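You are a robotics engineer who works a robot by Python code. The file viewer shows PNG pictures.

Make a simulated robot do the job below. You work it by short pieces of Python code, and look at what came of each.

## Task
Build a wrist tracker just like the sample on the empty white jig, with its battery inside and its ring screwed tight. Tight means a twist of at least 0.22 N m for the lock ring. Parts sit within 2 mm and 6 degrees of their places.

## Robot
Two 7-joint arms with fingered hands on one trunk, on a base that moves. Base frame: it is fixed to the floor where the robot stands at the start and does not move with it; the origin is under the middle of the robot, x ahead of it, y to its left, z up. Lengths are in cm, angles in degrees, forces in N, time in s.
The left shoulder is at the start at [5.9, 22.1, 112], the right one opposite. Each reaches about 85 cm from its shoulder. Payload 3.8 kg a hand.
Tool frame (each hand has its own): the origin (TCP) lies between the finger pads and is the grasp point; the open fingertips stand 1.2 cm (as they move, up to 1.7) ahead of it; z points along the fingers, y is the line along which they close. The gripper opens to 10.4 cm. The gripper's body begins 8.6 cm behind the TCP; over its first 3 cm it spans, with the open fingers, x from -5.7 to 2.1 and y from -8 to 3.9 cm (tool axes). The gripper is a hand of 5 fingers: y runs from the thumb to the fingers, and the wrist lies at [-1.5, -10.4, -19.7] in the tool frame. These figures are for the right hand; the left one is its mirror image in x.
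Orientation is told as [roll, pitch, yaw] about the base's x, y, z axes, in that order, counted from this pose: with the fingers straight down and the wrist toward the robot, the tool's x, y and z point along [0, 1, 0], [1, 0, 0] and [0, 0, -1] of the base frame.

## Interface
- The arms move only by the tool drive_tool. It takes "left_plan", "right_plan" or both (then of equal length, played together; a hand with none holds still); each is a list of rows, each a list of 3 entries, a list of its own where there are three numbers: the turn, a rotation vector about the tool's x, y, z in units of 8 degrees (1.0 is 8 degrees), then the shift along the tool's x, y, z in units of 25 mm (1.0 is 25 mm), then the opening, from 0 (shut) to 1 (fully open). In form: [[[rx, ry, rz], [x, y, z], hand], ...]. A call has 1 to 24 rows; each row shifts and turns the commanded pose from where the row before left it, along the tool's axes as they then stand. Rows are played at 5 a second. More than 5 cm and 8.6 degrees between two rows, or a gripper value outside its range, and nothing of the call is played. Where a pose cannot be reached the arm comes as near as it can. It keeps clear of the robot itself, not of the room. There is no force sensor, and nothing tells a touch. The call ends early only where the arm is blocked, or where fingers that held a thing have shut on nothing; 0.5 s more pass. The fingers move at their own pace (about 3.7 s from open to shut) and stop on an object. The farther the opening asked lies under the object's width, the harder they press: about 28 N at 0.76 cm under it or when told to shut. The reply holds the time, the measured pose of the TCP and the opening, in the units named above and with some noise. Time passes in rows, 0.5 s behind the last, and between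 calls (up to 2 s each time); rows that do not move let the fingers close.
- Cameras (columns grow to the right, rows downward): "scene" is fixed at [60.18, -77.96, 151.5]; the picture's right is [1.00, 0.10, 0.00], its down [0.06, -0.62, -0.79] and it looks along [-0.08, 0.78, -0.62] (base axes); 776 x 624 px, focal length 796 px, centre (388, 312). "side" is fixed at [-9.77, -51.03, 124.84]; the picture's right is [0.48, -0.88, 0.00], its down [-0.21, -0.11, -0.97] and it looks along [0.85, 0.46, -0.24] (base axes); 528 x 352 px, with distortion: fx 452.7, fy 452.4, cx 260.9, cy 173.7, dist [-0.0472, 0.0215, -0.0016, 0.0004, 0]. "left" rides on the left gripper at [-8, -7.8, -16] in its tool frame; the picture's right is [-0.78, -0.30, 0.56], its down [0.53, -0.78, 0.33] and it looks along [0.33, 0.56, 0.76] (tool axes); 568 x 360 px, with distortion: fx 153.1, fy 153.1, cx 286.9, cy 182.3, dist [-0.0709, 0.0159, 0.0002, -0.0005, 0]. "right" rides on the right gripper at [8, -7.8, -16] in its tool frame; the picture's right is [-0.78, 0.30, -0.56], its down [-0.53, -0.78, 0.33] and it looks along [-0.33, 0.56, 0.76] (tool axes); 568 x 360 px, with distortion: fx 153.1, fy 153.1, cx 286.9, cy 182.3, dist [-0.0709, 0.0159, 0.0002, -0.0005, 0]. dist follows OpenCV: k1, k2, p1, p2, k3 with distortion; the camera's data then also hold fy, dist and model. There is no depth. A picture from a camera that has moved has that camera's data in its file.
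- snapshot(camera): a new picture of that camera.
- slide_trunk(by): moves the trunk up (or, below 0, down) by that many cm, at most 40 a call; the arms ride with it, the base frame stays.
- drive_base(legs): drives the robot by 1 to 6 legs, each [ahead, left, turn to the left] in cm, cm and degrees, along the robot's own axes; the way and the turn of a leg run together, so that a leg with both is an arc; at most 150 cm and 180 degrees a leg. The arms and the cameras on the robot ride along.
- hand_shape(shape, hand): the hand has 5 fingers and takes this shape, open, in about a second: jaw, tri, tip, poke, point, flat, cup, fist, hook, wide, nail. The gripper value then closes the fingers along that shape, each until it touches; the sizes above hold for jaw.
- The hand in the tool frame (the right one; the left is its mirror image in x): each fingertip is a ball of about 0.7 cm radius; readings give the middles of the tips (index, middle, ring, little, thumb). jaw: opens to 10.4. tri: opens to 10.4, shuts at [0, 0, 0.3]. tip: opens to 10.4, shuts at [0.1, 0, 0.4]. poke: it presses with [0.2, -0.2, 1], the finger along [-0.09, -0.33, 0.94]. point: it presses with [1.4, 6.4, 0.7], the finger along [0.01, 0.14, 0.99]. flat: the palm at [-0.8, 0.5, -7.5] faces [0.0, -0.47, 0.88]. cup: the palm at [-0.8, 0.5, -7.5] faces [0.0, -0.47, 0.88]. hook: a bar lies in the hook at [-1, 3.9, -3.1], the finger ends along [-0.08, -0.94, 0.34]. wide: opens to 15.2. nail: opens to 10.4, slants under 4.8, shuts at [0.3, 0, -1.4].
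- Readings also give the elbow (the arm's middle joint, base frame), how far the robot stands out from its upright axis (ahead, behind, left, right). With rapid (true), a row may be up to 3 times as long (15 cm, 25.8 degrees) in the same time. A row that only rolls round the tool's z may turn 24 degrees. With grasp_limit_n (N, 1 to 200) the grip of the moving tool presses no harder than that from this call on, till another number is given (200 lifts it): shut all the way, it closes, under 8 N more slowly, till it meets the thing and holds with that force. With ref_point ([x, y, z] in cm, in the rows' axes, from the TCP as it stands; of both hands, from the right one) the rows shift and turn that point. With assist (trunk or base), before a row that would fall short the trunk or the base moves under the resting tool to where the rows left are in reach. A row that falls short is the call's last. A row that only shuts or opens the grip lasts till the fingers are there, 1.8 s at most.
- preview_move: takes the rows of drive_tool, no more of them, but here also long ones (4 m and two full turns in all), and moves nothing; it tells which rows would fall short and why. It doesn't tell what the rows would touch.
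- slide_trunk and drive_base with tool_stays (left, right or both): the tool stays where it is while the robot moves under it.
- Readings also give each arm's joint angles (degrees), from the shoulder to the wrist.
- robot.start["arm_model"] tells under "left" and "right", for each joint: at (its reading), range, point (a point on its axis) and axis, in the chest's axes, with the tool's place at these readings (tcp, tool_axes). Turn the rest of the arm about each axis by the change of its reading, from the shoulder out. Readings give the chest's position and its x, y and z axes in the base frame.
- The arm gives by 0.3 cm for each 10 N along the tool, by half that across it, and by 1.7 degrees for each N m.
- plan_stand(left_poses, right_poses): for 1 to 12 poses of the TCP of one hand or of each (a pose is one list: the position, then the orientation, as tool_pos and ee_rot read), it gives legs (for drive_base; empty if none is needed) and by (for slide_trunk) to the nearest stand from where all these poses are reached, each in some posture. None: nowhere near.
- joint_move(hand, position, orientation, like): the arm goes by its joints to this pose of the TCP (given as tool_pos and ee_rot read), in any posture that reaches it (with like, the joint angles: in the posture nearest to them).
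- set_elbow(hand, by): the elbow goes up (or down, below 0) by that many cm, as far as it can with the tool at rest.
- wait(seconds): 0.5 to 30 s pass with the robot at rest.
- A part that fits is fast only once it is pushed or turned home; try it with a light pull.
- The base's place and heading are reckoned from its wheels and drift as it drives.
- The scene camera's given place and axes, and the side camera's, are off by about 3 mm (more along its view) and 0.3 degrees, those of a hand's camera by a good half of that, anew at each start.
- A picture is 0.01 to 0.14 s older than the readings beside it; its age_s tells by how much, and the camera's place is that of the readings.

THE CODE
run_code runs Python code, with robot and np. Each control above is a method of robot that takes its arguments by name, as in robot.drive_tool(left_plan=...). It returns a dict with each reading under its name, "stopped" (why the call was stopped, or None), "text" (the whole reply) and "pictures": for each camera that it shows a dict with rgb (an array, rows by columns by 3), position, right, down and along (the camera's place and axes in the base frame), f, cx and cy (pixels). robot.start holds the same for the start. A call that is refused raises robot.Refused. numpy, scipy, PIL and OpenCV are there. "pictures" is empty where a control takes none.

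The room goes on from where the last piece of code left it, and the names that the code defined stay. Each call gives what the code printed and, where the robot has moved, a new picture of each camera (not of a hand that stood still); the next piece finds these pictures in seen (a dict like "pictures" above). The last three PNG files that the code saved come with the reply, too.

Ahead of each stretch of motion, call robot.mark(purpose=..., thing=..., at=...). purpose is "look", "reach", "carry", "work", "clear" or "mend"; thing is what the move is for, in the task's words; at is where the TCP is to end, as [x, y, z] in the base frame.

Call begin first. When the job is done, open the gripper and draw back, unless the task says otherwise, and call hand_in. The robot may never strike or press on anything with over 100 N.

Request:
begin()

```text
The code runs in /workdir/runs/start0.
time_s: 0.0
left_tool_pos: [57.6, 7.11, 117.03]
left_ee_rot: [0.0, 0.1, 0.0]
left_gripper_width: 10.35
left_shape: jaw
left_fingertips: [[-0.67, 5.85, 0.33], [1.09, 5.93, 0.35], [2.83, 5.94, 0.02], [4.28, 5.65, -1.99], [0.04, -5.9, 0.17]]
left_joint angles: [96.6, 13.9, -39.8, 84.5, 42.2, -115.2, 41.2]
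left_elbow: [34.87, 27.44, 112.81]
right_tool_pos: [40.85, -43.36, 111.91]
right_ee_rot: [0.0, 0.0, 0.0]
right_gripper_width: 10.37
right_shape: jaw
right_fingertips: [[0.58, 5.8, 0.31], [-1.08, 5.89, 0.41], [-2.78, 5.94, 0.02], [-4.3, 5.72, -1.87], [-0.03, -5.84, 0.22]]
right_joint angles: [31.5, 71.1, 28.1, 114.0, 77.5, -107.9, 15.0]
right_elbow: [11.26, -49.94, 105.4]
trunk travel left (down, up): [-20.1, 25.6]
robot x, y, heading: [0.08, -0.23, 0.1]
stands out: [65.1, 31.6, 34.8, 57.0]
chest position: [2.14, -0.03, 112.61]
chest axes: [[0.9852, 0.0, -0.1713], [0.0, 1.0, 0.0001], [0.1713, -0.0001, 0.9852]]
at 0 s; pictures: scene, right, left, side
```

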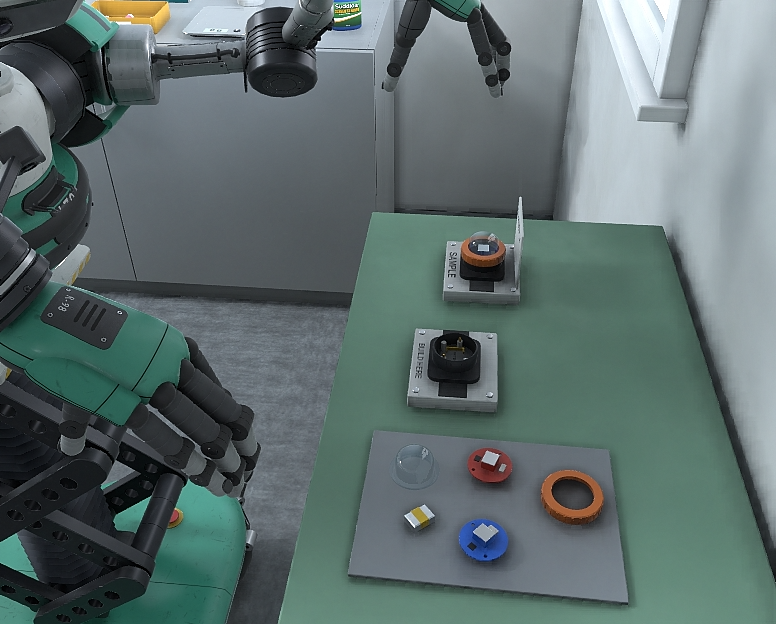

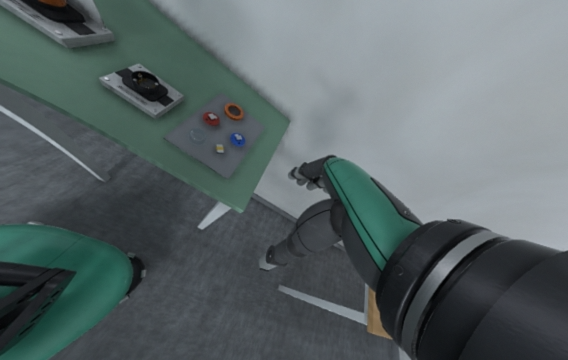

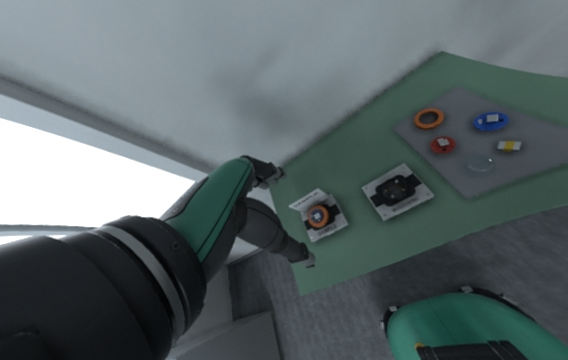

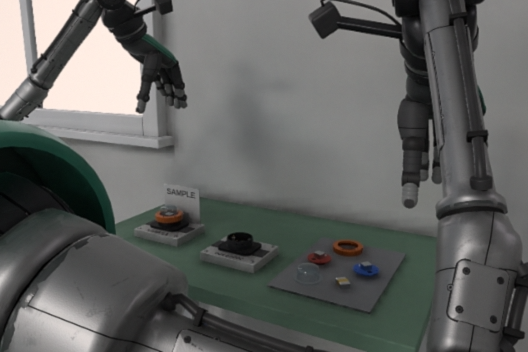

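```python
from PIL import Image
import cv2
S=robot.start
print(S.keys())
P=S['pictures']
for k,v in P.items():
    print(k,{a:(b if a!='rgb' else b.shape) for a,b in v.items()})
def crop(pic,box,scale,name):
    im=Image.fromarray(pic['rgb'] if isinstance(pic,dict) else pic).crop(box)
    im=im.resize((int(im.width*scale),int(im.height*scale)),Image.BICUBIC); im.save(name)
crop(P['scene'],(430,190,540,310),8,'a.png')
crop(P['scene'],(395,315,510,420),8,'b.png')
crop(P['scene'],(380,430,620,580),5,'c.png')
print(S['arm_model'])
```

```text
dict_keys(['stopped', 'text', 'time_s', 'left_tool_pos', 'left_ee_rot', 'left_gripper_width', 'left_shape', 'left_fingertips', 'left_joint angles', 'left_elbow', 'right_tool_pos', 'right_ee_rot', 'right_gripper_width', 'right_shape', 'right_fingertips', 'right_joint angles', 'right_elbow', 'trunk travel left (down, up)', 'robot x, y, heading', 'stands out', 'chest position', 'chest axes', 'pictures', 'arm_model'])
scene {'position': array([ 60.18, -77.96, 151.5 ]), 'right': array([0.9954, 0.0957, 0.    ]), 'down': array([ 0.0592, -0.6152, -0.7862]), 'along': array([-0.0753,  0.7826, -0.618 ]), 'f': 796.4, 'cx': 388.0, 'cy': 312.0, 'age_s': 0.087, 'rgb': (624, 776, 3)}
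right {'position': array([ 33.12, -35.4 , 128.  ]), 'right': array([ 0.2968, -0.7748,  0.5582]), 'down': array([-0.7763, -0.5362, -0.3315]), 'along': array([ 0.5561, -0.335 , -0.7606]), 'f': 153.1, 'cx': 286.9, 'cy': 182.3, 'fy': 153.1, 'dist': array([-0.0709,  0.0159,  0.0002, -0.0005,  0.    ]), 'model': 'radial', 'age_s': 0.038, 'rgb': (360, 568, 3)}
left {'position': array([ 49.81,  -0.94, 133.19]), 'right': array([-0.2954, -0.7772, -0.5555]), 'down': array([-0.7784,  0.5329, -0.3318]), 'along': array([ 0.5539,  0.3343, -0.7625]), 'f': 153.1, 'cx': 286.9, 'cy': 182.3, 'fy': 153.1, 'dist': array([-0.0709,  0.0159,  0.0002, -0.0005,  0.    ]), 'model': 'radial', 'age_s': 0.032, 'rgb': (360, 568, 3)}
side {'position': array([ -9.77, -51.03, 124.84]), 'right': array([ 0.4783, -0.8782,  0.    ]), 'down': array([-0.2093, -0.114 , -0.9712]), 'along': array([ 0.8529,  0.4645, -0.2383]), 'f': 452.7, 'cx': 260.9, 'cy': 173.7, 'fy': 452.4, 'dist': array([-0.0472,  0.0215, -0.0016,  0.0004,  0.    ]), 'model': 'radial', 'age_s': 0.065, 'rgb': (352, 528, 3)}
{'left': {'at': [96.64, 13.88, -39.83, 84.45, 42.21, -115.17, 41.18], 'range': [[-66.0, 170.0], [-23.0, 147.0], [-147.0, 147.0], [2.0, 144.0], [-164.0, 164.0], [-115.0, 115.0], [-172.0, 172.0]], 'point': [[3.97, 15.22, 0.02], [3.97, 22.12, 0.02], [12.41, 24.22, 1.01], [32.31, 27.29, 5.61], [36.78, 21.92, 13.99], [40.27, 8.63, 31.56], [44.28, 8.63, 27.8]], 'axis': [[0.0, -1.0, 0.0001], [-0.1159, 0.0001, 0.9933], [-0.9643, -0.2398, -0.1125], [0.2572, -0.7455, -0.6148], [-0.1565, 0.5957, -0.7878], [-0.4502, -0.753, -0.48], [-0.7291, -0.0003, 0.6844]], 'slides': [False, False, False, False, False, False, False], 'tcp': [53.92, 7.14, 13.9], 'tool_axes': [[-0.0006, 1.0, -0.0002], [0.9854, 0.0006, 0.1704], [0.1704, -0.0001, -0.9854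]]}, 'right': {'at': [31.54, 71.06, 28.14, 114.03, 77.52, -107.93, 14.95], 'range': [[-66.0, 170.0], [-23.0, 147.0], [-147.0, 147.0], [2.0, 144.0], [-164.0, 164.0], [-115.0, 115.0], [-172.0, 172.0]], 'point': [[3.97, -15.2, 0.02], [3.97, -22.1, 0.02], [5.45, -30.39, -2.4], [10.46, -50.17, -5.56], [15.78, -50.34, 3.96], [24.79, -44.86, 23.61], [28.8, -44.86, 19.85]], 'axis': [[0.0, -1.0, 0.0001], [-0.8521, 0.0, -0.5233], [0.1698, -0.9459, -0.2765], [-0.8384, -0.2861, 0.4639], [0.4039, 0.2455, 0.8813], [0.1763, -0.9662, 0.1883], [0.7297, -0.0001, -0.6837]], 'slides': [False, False, False, False, False, False, False], 'tcp': [38.46, -43.36, 5.97], 'tool_axes': [[0.0001, 1.0, -0.0001], [0.9852, -0.0001, 0.1713], [0.1713, -0.0001, -0.9852]]}}
at 0 s; pictures: a.png, b.png, c.png
```

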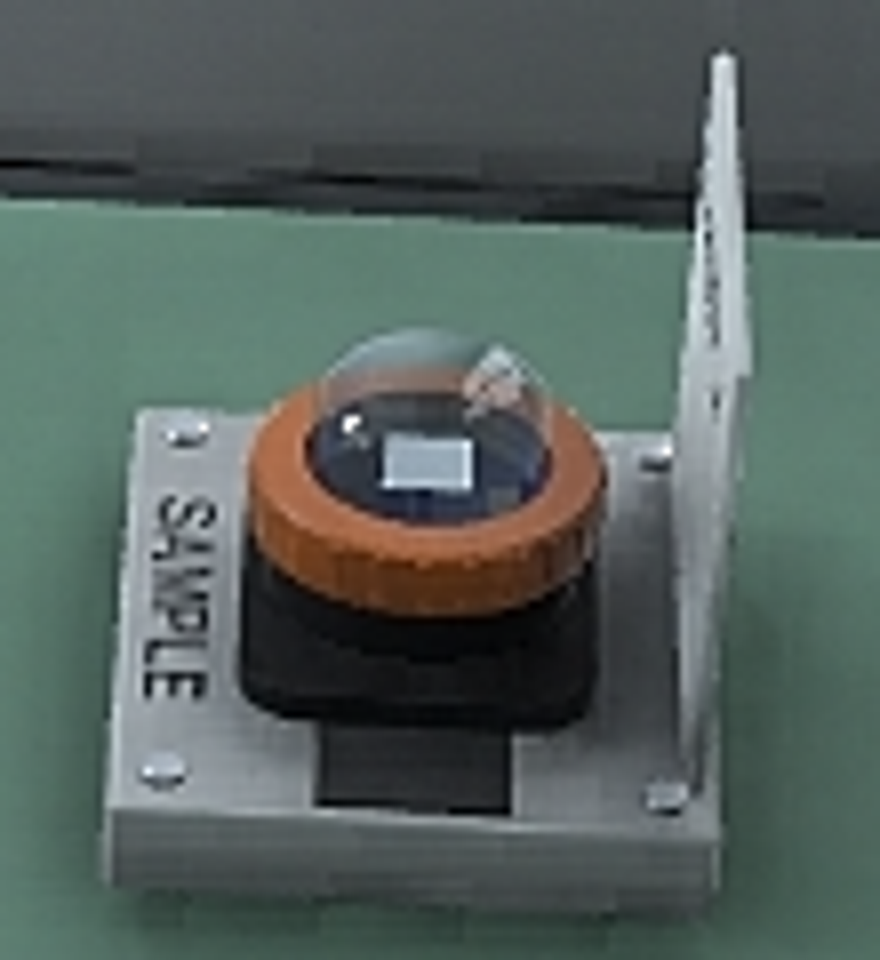

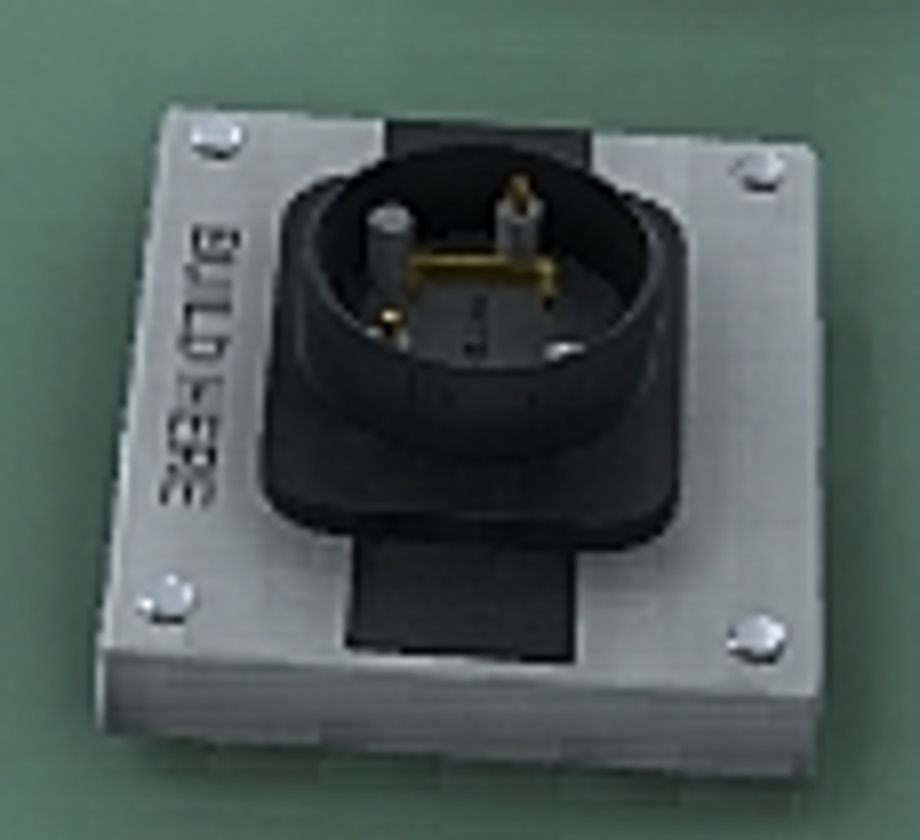

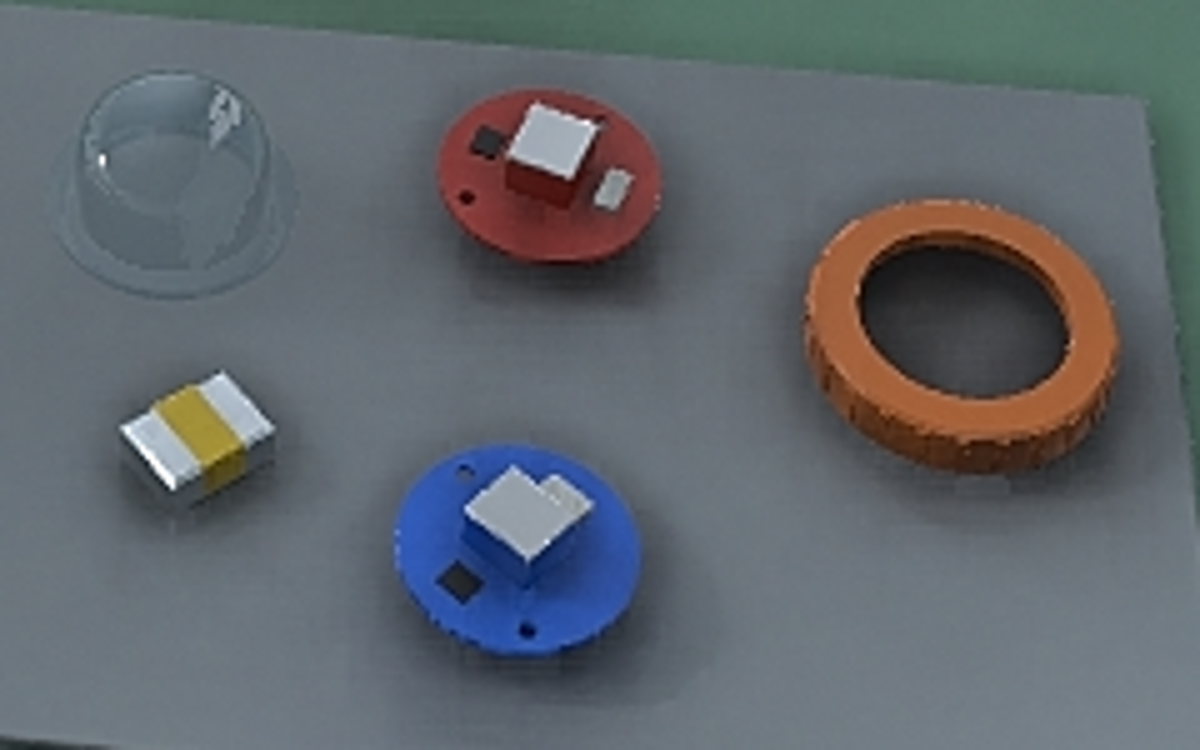

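```python
def avg(cam,n=12):
    ims=[];p=None
    for i in range(n):
        r=robot.snapshot(camera=cam); p=r['pictures'][cam]; ims.append(p['rgb'].astype(np.float32))
    q=dict(p); q['f32']=np.mean(ims,0); q['rgb']=np.clip(q['f32']+.5,0,255).astype(np.uint8); q['ims']=ims; q['r']=r
    return q
A0={c:avg(c,12) for c in ['scene','side','left','right']}
print(A0['right']['r']['text'])
print([np.std(A0[c]['ims'],0).mean() for c in A0])
def crop(pic,box,scale,name,gam=1.0,gain=1.0):
    a=pic.get('f32',pic['rgb']) if isinstance(pic,dict) else pic
    a=np.asarray(a,np.float32)[box[1]:box[3],box[0]:box[2]]
    a=cv2.resize(a,None,fx=scale,fy=scale,interpolation=cv2.INTER_CUBIC)
    a=np.clip(gain*np.clip(a/255,0,1)**gam,0,1)*255
    a=a.astype(np.uint8)
    if name: Image.fromarray(a).save(name)
    return a
crop(A0['scene'],(452,222,516,286),15,'a.png',0.7)
crop(A0['scene'],(420,322,490,392),14,'b.png',0.55)
crop(A0['side'],(125,175,290,280),7,'c.png',0.7)
```

```text
taken
[np.float32(0.7315227), np.float32(0.71309584), np.float32(3.8731287), np.float32(4.342664)]
at 0 s; pictures: a.png, b.png, c.png
```

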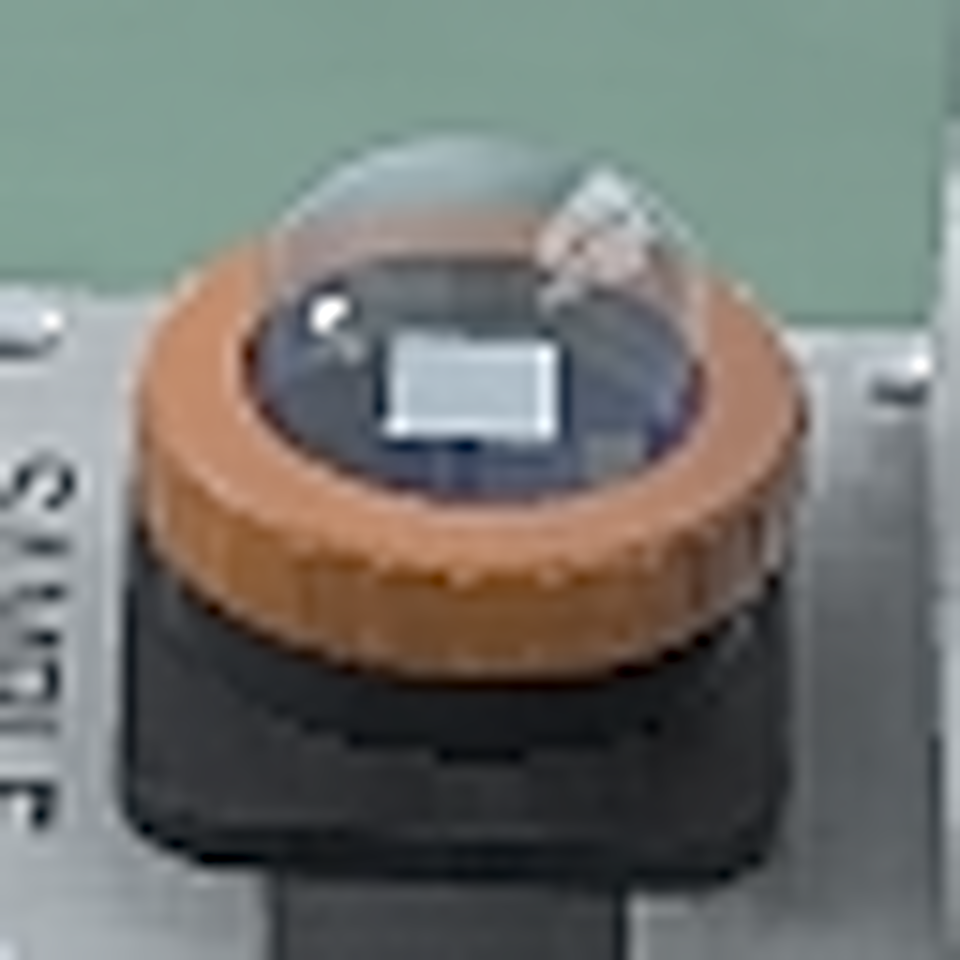

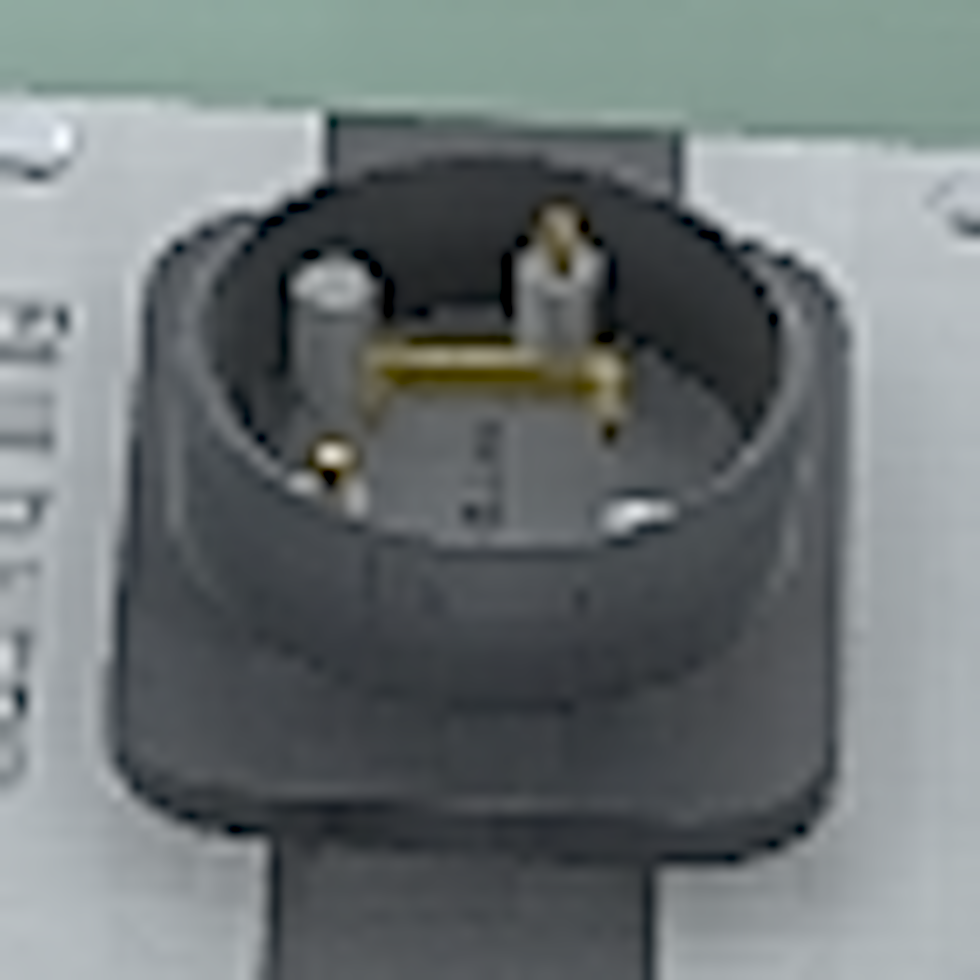

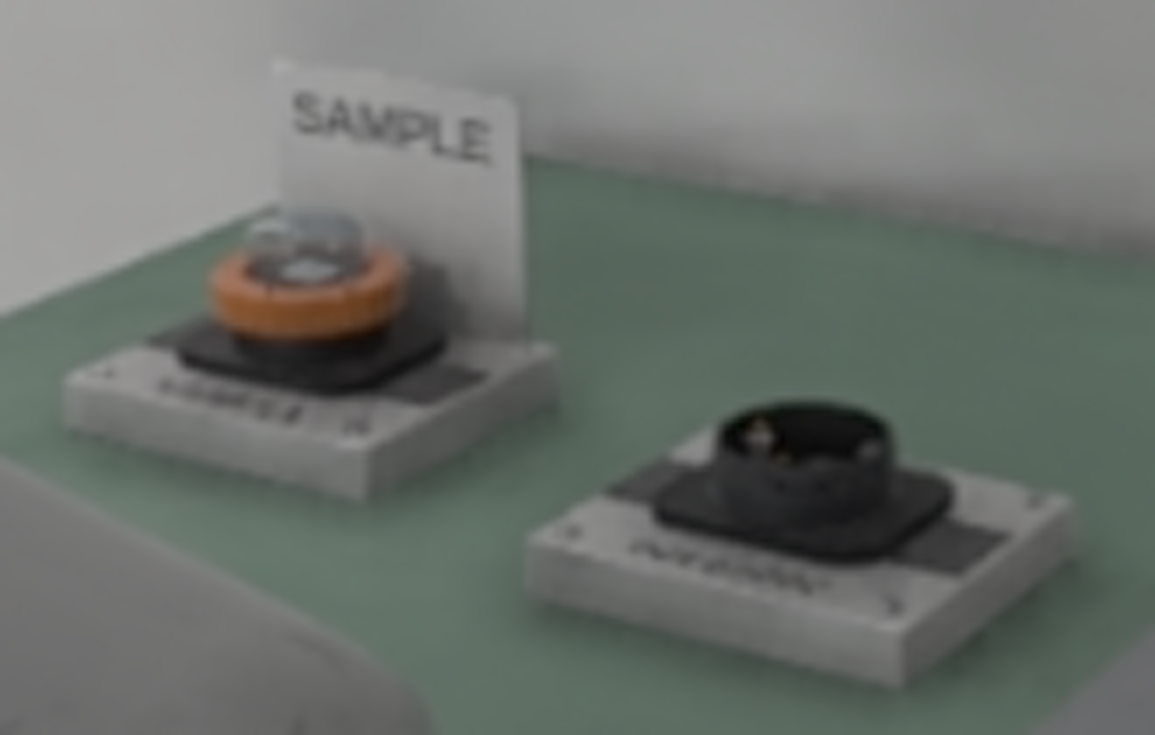

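```python
crop(A0['left'],(280,150,450,250),7,'a.png',0.7)
crop(A0['right'],(90,50,280,190),6,'b.png',0.7)
crop(A0['side'],(260,225,415,320),8,'c.png',0.7)
```

```text
at 0 s; pictures: a.png, b.png, c.png
```

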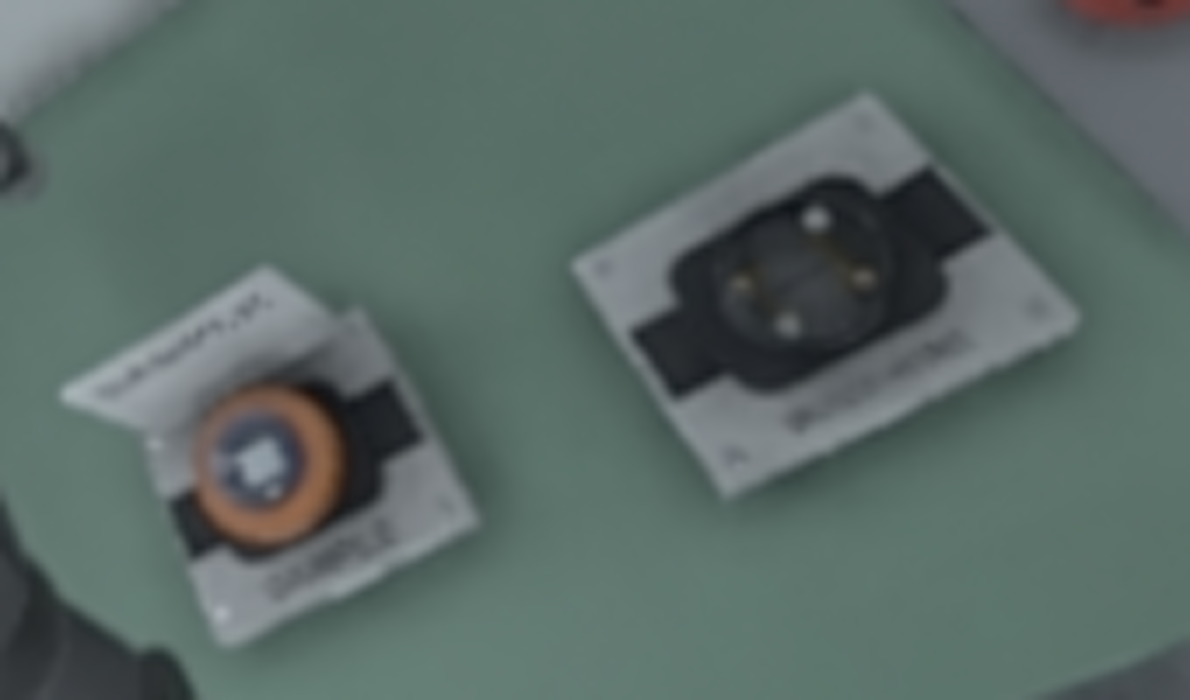

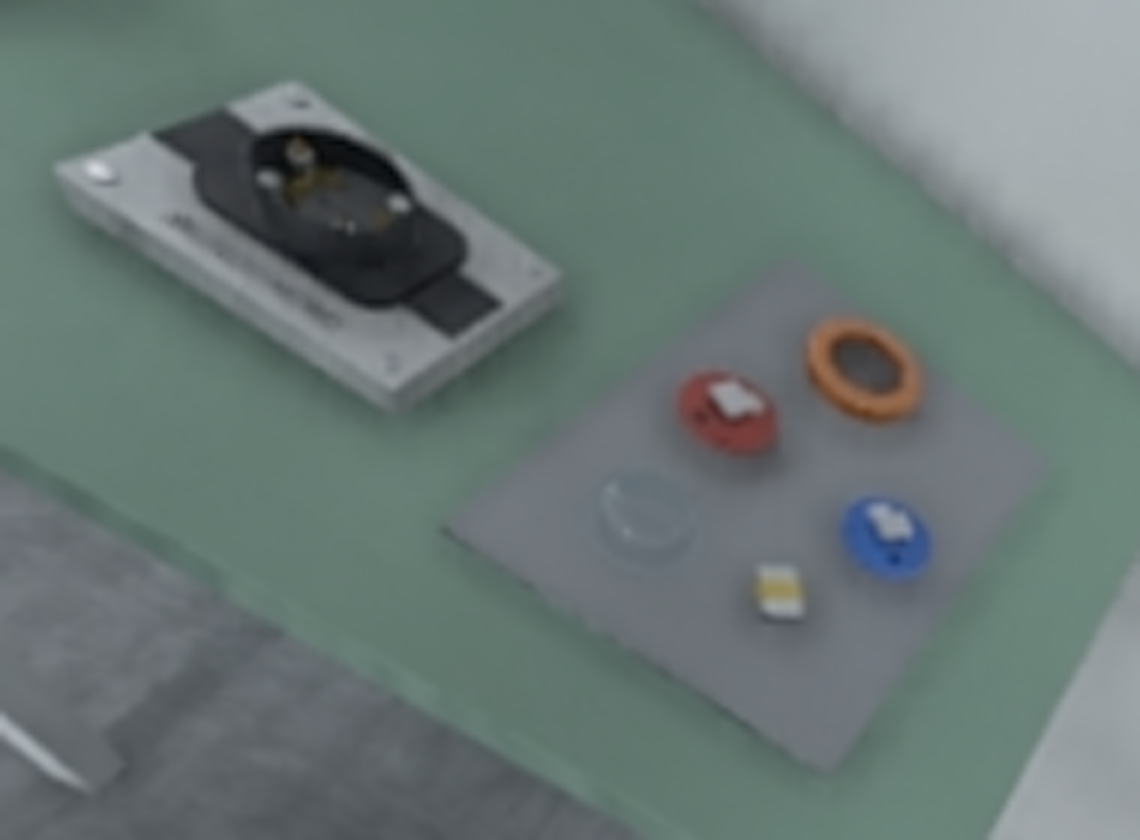

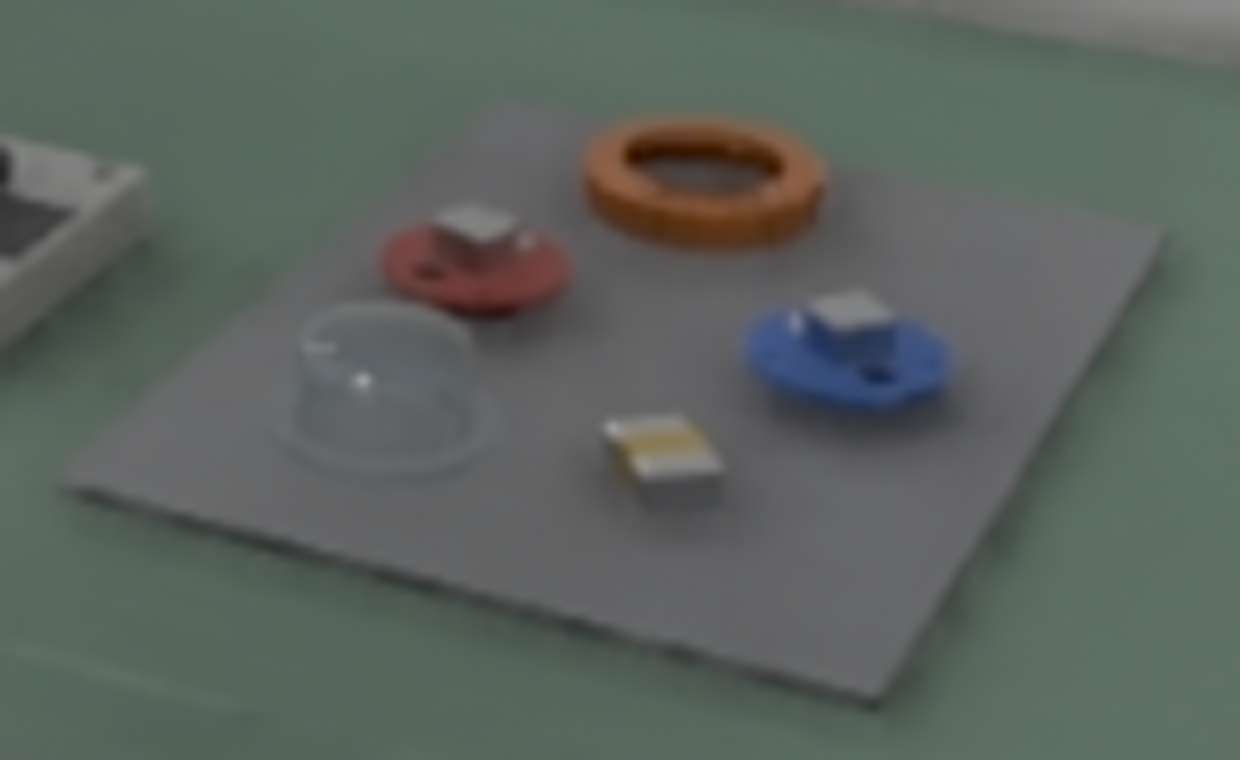

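```python
from scipy.spatial.transform import Rotation as Rot
from scipy.optimize import least_squares
np.set_printoptions(precision=2,suppress=True,linewidth=160)
def camR(c): return np.array([c['right'],c['down'],c['along']],float)
def proj(c,X):
    X=np.asarray(X,float); q=(X-c['position'])@camR(c).T
    x=q[...,0]/q[...,2]; y=q[...,1]/q[...,2]
    if c.get('dist') is not None:
        k1,k2,p1,p2,k3=c['dist']; r2=x*x+y*y; d=1+k1*r2+k2*r2**2+k3*r2**3
        x,y=x*d+2*p1*x*y+p2*(r2+2*x*x), y*d+p1*(r2+2*y*y)+2*p2*x*y
    return np.stack([c['f']*x+c['cx'],c.get('fy',c['f'])*y+c['cy']],-1)
def ray(c,uv):
    xd=(uv[0]-c['cx'])/c['f']; yd=(uv[1]-c['cy'])/c.get('fy',c['f']); x,y=xd,yd
    if c.get('dist') is not None:
        k1,k2,p1,p2,k3=c['dist']
        for i in range(40):
            r2=x*x+y*y; d=1+k1*r2+k2*r2**2+k3*r2**3
            x,y=(xd-2*p1*x*y-p2*(r2+2*x*x))/d,(yd-p1*(r2+2*y*y)-2*p2*x*y)/d
    v=np.array([x,y,1.])@camR(c); return v/np.linalg.norm(v)
def onz(c,uv,z):
    d=ray(c,uv); return c['position']+d*(z-c['position'][2])/d[2]
def tri(obs):
    A=np.zeros((3,3));b=np.zeros(3)
    for c,uv in obs:
        d=ray(c,uv);M=np.eye(3)-np.outer(d,d);A+=M;b+=M@c['position']
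    X=np.linalg.solve(A,b)
    X=least_squares(lambda X:np.concatenate([proj(c,X)-uv for c,uv in obs]),X).x
    return X,np.array([proj(c,X)-uv for c,uv in obs])
def U(o,s,p): return np.array(o)+np.array(p)/s
sc,sd,lf,rt=A0['scene'],A0['side'],A0['left'],A0['right']
OB={
'j-+':[(sc,U((395,315),8,(170,105))),(sd,U((125,175),7,(528,540))),(lf,U((280,150),7,(727,497))),(rt,U((90,50),6,(55,167)))],
'j++':[(sc,U((395,315),8,(818,145))),(lf,U((280,150),7,(570,265))),(rt,U((90,50),6,(293,80)))],
'j+-':[(sc,U((395,315),8,(818,695))),(sd,U((125,175),7,(1075,497))),(lf,U((280,150),7,(868,90))),(rt,U((90,50),6,(563,272)))],
'j--':[(sc,U((395,315),8,(105,645))),(sd,U((125,175),7,(903,632))),(lf,U((280,150),7,(1082,315))),(rt,U((90,50),6,(395,390)))],
't-+':[(sc,np.array((373.5,431))),(sd,U((260,225),8,(60,485))),(rt,U((90,50),6,(442,525)))],
't++':[(sc,np.array((609.5,449.5))),(sd,U((260,225),8,(497,97))),(rt,U((90,50),6,(790,255)))],
't+-':[(sc,np.array((628.5,601.5))),(sd,U((260,225),8,(1168,228))),(rt,U((90,50),6,(1052,463)))],
't--':[(sc,np.array((348,574))),(sd,U((260,225),8,(878,697))),(rt,U((90,50),6,(826,773)))],
'bat':[(sc,U((380,430),5,(198,431))),(sd,U((260,225),8,(664,446))),(rt,U((90,50),6,(780,590)))],
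'blue':[(sc,U((380,430),5,(522,512))),(sd,U((260,225),8,(850,310))),(rt,U((90,50),6,(892,524)))],
'red':[(sc,U((380,430),5,(554,140))),(sd,U((260,225),8,(476,222))),(rt,U((90,50),6,(733,398)))],
'ring':[(sc,U((380,430),5,(964,315))),(sd,U((260,225),8,(705,168))),(rt,U((90,50),6,(865,365)))],
}
for k,o in OB.items():
    X,e=tri(o); print(k,X,e.ravel(), tri(o[:2])[0])
```

```text
j-+ [56.08 -1.82 89.17] [-2.34 -0.6   0.02  0.13 -2.88 -1.26  1.71  0.18] [56.36 -1.65 88.99]
j++ [66.17 -1.81 89.1 ] [-1.28 -0.21 -2.26 -0.46  1.62  0.33] [66.2  -2.17 89.32]
j+- [ 66.04 -14.03  89.29] [-1.18 -0.12  1.16 -0.12 -2.17 -0.    1.03  0.16] [ 66.19 -13.76  89.07]
j-- [ 56.04 -14.    89.27] [-2.23  0.05  1.15 -0.32 -2.69 -0.41  1.36 -0.49] [ 56.27 -13.66  89.  ]
t-+ [ 52.81 -18.15  87.63] [-0.24  0.04 -0.45  0.19  0.78 -0.62] [ 52.85 -18.2   87.69]
t++ [ 78.08 -18.53  87.76] [-0.08  0.12  0.38  0.1  -0.41 -0.69] [ 78.11 -18.47  87.73]
t+- [ 77.54 -36.61  87.91] [-0.1   0.16  0.43 -0.19 -0.93 -0.81] [ 77.57 -36.54  87.83]
t-- [ 52.46 -36.13  87.76] [-0.28  0.01  0.03  0.33  0.36 -1.21] [ 52.49 -36.13  87.78]
bat [ 58.59 -29.8   88.73] [-0.15 -0.14  0.37  0.49  0.07 -0.87] [ 58.61 -29.79  88.74]
blue [ 64.71 -31.98  89.91] [-0.13  0.1   0.17  0.09 -0.17 -0.73] [ 64.72 -31.96  89.9 ]
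red [ 65.35 -22.8   89.86] [-0.11  0.06  0.23  0.2  -0.1  -0.65] [ 65.36 -22.78  89.86]
ring [ 73.46 -25.76  88.92] [-0.09  0.29 -0.12 -0.29 -0.21 -0.44] [ 73.47 -25.74  88.9 ]
at 0 s; pictures: none, as the robot has not moved
```

```python
for i in range(4):
    r=robot.snapshot(camera='left'); p=r['pictures']['left']; print(p['position'],p['right']*100,p['along']*100)
print(r.keys())
crop(sc,(398,498,442,536),24,'a.png',0.8)
crop(sc,(452,512,516,568),17,'b.png',0.8)
crop(lf,(405,95,535,185),9,'c.png',0.7)
```

```text
[ 49.81  -0.94 133.19] [-29.54 -77.72 -55.55] [ 55.39  33.43 -76.25]
[ 49.81  -0.94 133.19] [-29.54 -77.72 -55.55] [ 55.39  33.43 -76.25]
[ 49.81  -0.94 133.19] [-29.54 -77.72 -55.55] [ 55.39  33.43 -76.25]
[ 49.81  -0.94 133.19] [-29.54 -77.72 -55.55] [ 55.39  33.43 -76.25]
dict_keys(['stopped', 'text', 'taken', 'pictures'])
at 0 s; pictures: a.png, b.png, c.png
```

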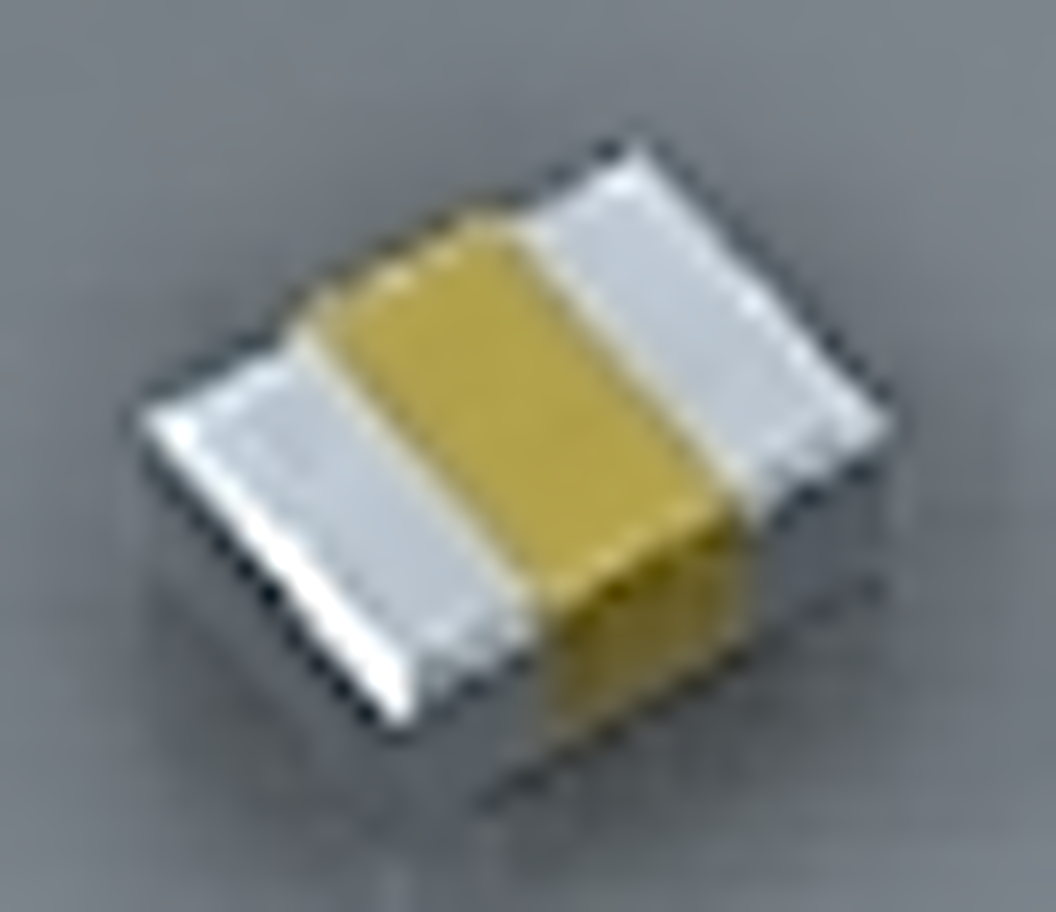

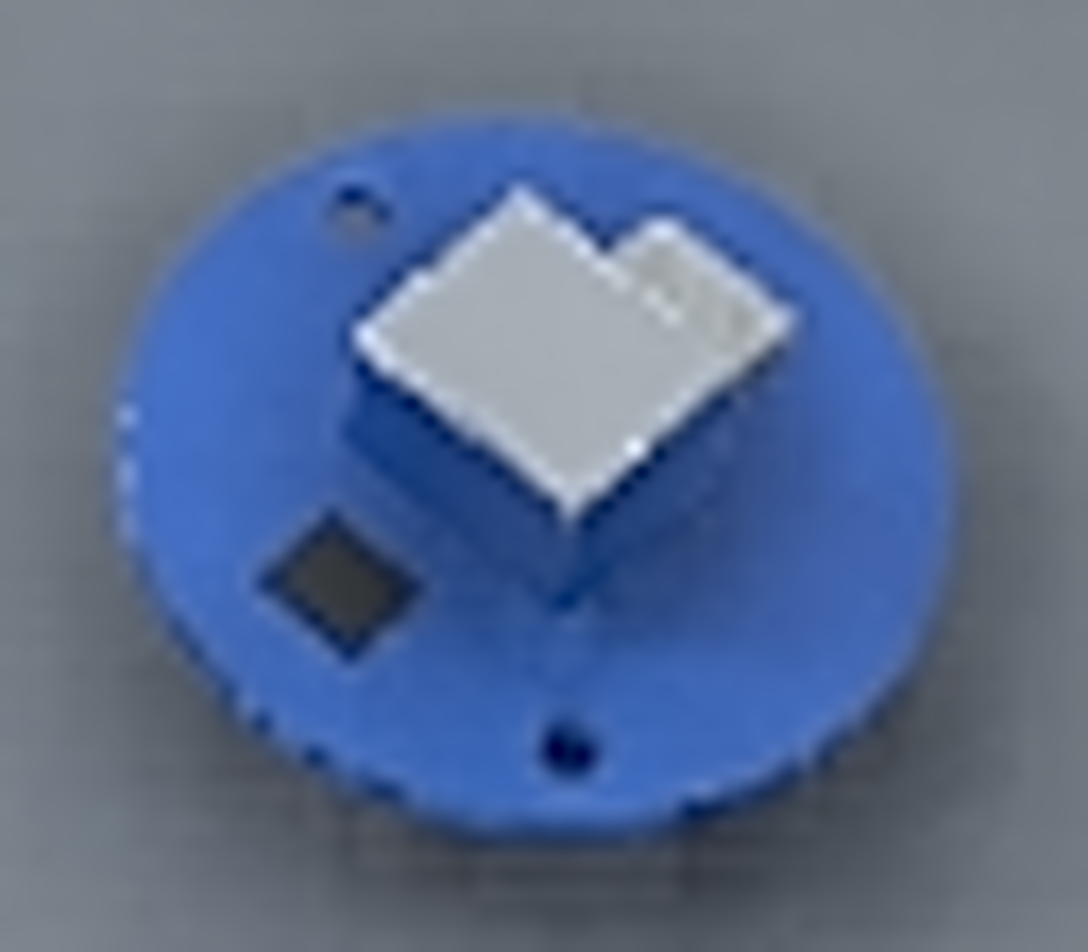

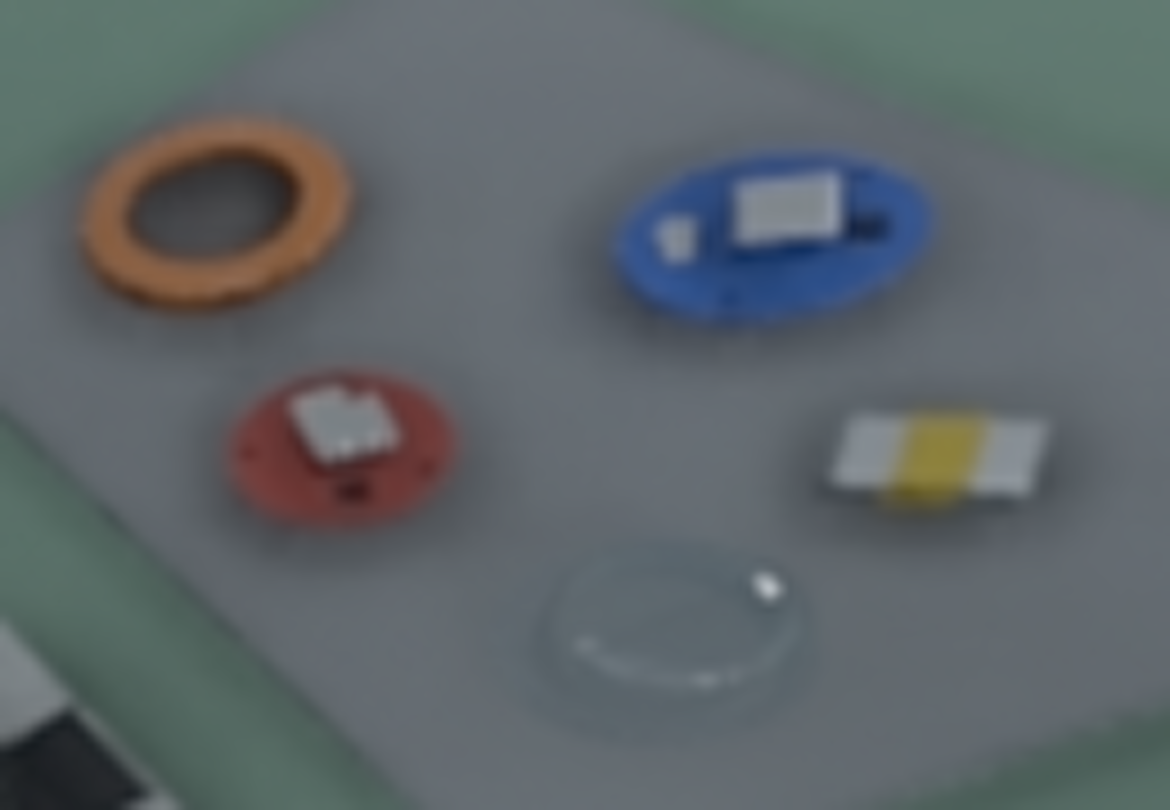

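```python
OB['bat'].append((lf,U((405,95),9,(940,453))))
OB['blue'].append((lf,U((405,95),9,(788,210))))
OB['red'].append((lf,U((405,95),9,(345,425))))
OB['ring'].append((lf,U((405,95),9,(218,205))))
OB['s--']=[(sc,U((430,190),8,(108,808))),(sd,U((125,175),7,(368,447))),(lf,U((280,150),7,(480,520)))]
OB['s+-']=[(sc,U((430,190),8,(720,832))),(sd,U((125,175),7,(556,347))),(lf,U((280,150),7,(360,308)))]
OB['s-+']=[(sc,U((430,190),8,(137,408))),(sd,U((125,175),7,(65,380))),(lf,U((280,150),7,(225,648)))]
for k,o in OB.items():
    o2=[a for a in o if a[0] is sc or a[0] is sd]
    if len(o2)<2: continue
    X,e=tri(o2)
    print(k,X,e.ravel(),[(('L' if c is lf else 'R'),uv,proj(c,X)-uv) for c,uv in o if c is lf or c is rt])
```

```text
j-+ [56.36 -1.65 88.99] [ 0.   -0.22  0.2   0.28] [('L', array([383.86, 221.  ]), array([-4.16, -1.87])), ('R', array([99.17, 77.83]), array([ 2.45, -0.17]))]
j+- [ 66.19 -13.76  89.07] [ 0.02 -0.27  0.31  0.39] [('L', array([404.  , 162.86]), array([-3.58,  0.51])), ('R', array([183.83,  95.33]), array([ 0.47, -0.13]))]
j-- [ 56.27 -13.66  89.  ] [ 0.01 -0.15  0.16  0.2 ] [('L', array([434.57, 195.  ]), array([-5.21, -0.15])), ('R', array([155.83, 115.  ]), array([ 0.81, -1.13]))]
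t-+ [ 52.85 -18.2   87.69] [-0.01  0.08 -0.08 -0.1 ] [('R', array([163.67, 137.5 ]), array([ 1.07, -0.68]))]
t++ [ 78.11 -18.47  87.73] [ 0.01 -0.1   0.13  0.16] [('R', array([221.67,  92.5 ]), array([-0.56, -0.77]))]
t+- [ 77.57 -36.54  87.83] [ 0.01 -0.03  0.05  0.05] [('R', array([265.33, 127.17]), array([-1.16, -0.86]))]
t-- [ 52.49 -36.13  87.78] [ 0.02 -0.09  0.11  0.1 ] [('R', array([227.67, 178.83]), array([ 0.44, -1.32]))]
bat [ 58.61 -29.79  88.74] [ 0.04 -0.28  0.35  0.37] [('R', array([220.  , 148.33]), array([ 0.08, -0.96])), ('L', array([509.44, 145.33]), array([-7.49,  0.92]))]
blue [ 64.72 -31.96  89.9 ] [ 0.01 -0.05  0.06  0.07] [('R', array([238.67, 137.33]), array([-0.22, -0.79])), ('L', array([492.56, 118.33]), array([-6.53,  1.28]))]
red [ 65.36 -22.78  89.86] [ 0.01 -0.11  0.13  0.15] [('R', array([212.17, 116.33]), array([-0.16, -0.73])), ('L', array([443.33, 142.22]), array([-4.39,  1.  ]))]
ring [ 73.47 -25.74  88.9 ] [-0.02  0.17 -0.24 -0.27] [('R', array([234.17, 110.83]), array([-0.28, -0.48])), ('L', array([429.22, 117.78]), array([-4.85,  1.39]))]
s-- [59.4   6.35 89.05] [-0.01 -0.45  0.4   0.59] [('L', array([348.57, 224.29]), array([-3.35, -1.68]))]
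s+- [69.39  6.67 89.  ] [-0.   -0.21  0.2   0.3 ] [('L', array([331.43, 194.  ]), array([-2.98, -0.46]))]
s-+ [59.42 18.55 88.94] [-0.02 -0.35  0.29  0.46] [('L', array([312.14, 242.57]), array([-3.37, -1.87]))]
at 0 s; pictures: none, as the robot has not moved
```

```python
R0=np.array([[0,1,0],[1,0,0],[0,0,-1.]]).T
def rotm(rpy): return Rot.from_euler('xyz',rpy,degrees=True).as_matrix()@R0
def rpy(R): return Rot.from_matrix(R@R0.T).as_euler('xyz',degrees=True)
def pose(r,h='right'): return np.array(r[h+'_tool_pos'],float),rotm(r[h+'_ee_rot'])
def tips(r,h='right'):
    p,R=pose(r,h); return p+np.array(r[h+'_fingertips'])@R.T
def overlay(pic,box,scale,name,pts=(),lines=(),balls=(),gam=0.7,cam=None,gain=1.0):
    cam=cam or pic
    a=crop(pic,box,scale,None,gam,gain).copy()
    f=lambda X:(proj(cam,X)-box[:2])*scale
    for X in pts:
        u=f(X); cv2.drawMarker(a,(int(u[0]),int(u[1])),(255,0,0),cv2.MARKER_CROSS,10,1)
    for L in lines:
        u=f(np.array(L)); cv2.polylines(a,[np.round(u*16).astype(np.int32)],False,(255,255,0),1,cv2.LINE_AA,4)
    for X,r in balls:
        u=f(X); d=(X-cam['position'])@cam['along']; cv2.circle(a,(int(u[0]),int(u[1])),int(r/d*cam['f']*scale),(255,0,0),1,cv2.LINE_AA)
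    if name: Image.fromarray(a).save(name)
    return a
B=[(t,0.7) for h in ['left','right'] for t in tips(S,h)]
overlay(sc,(370,0,530,110),6,'a.png',balls=B)
overlay(sc,(40,390,280,510),5,'b.png',balls=B)
overlay(sd,(120,70,460,220),3.5,'c.png',balls=B)
```

```text
at 0 s; pictures: a.png, b.png, c.png
```

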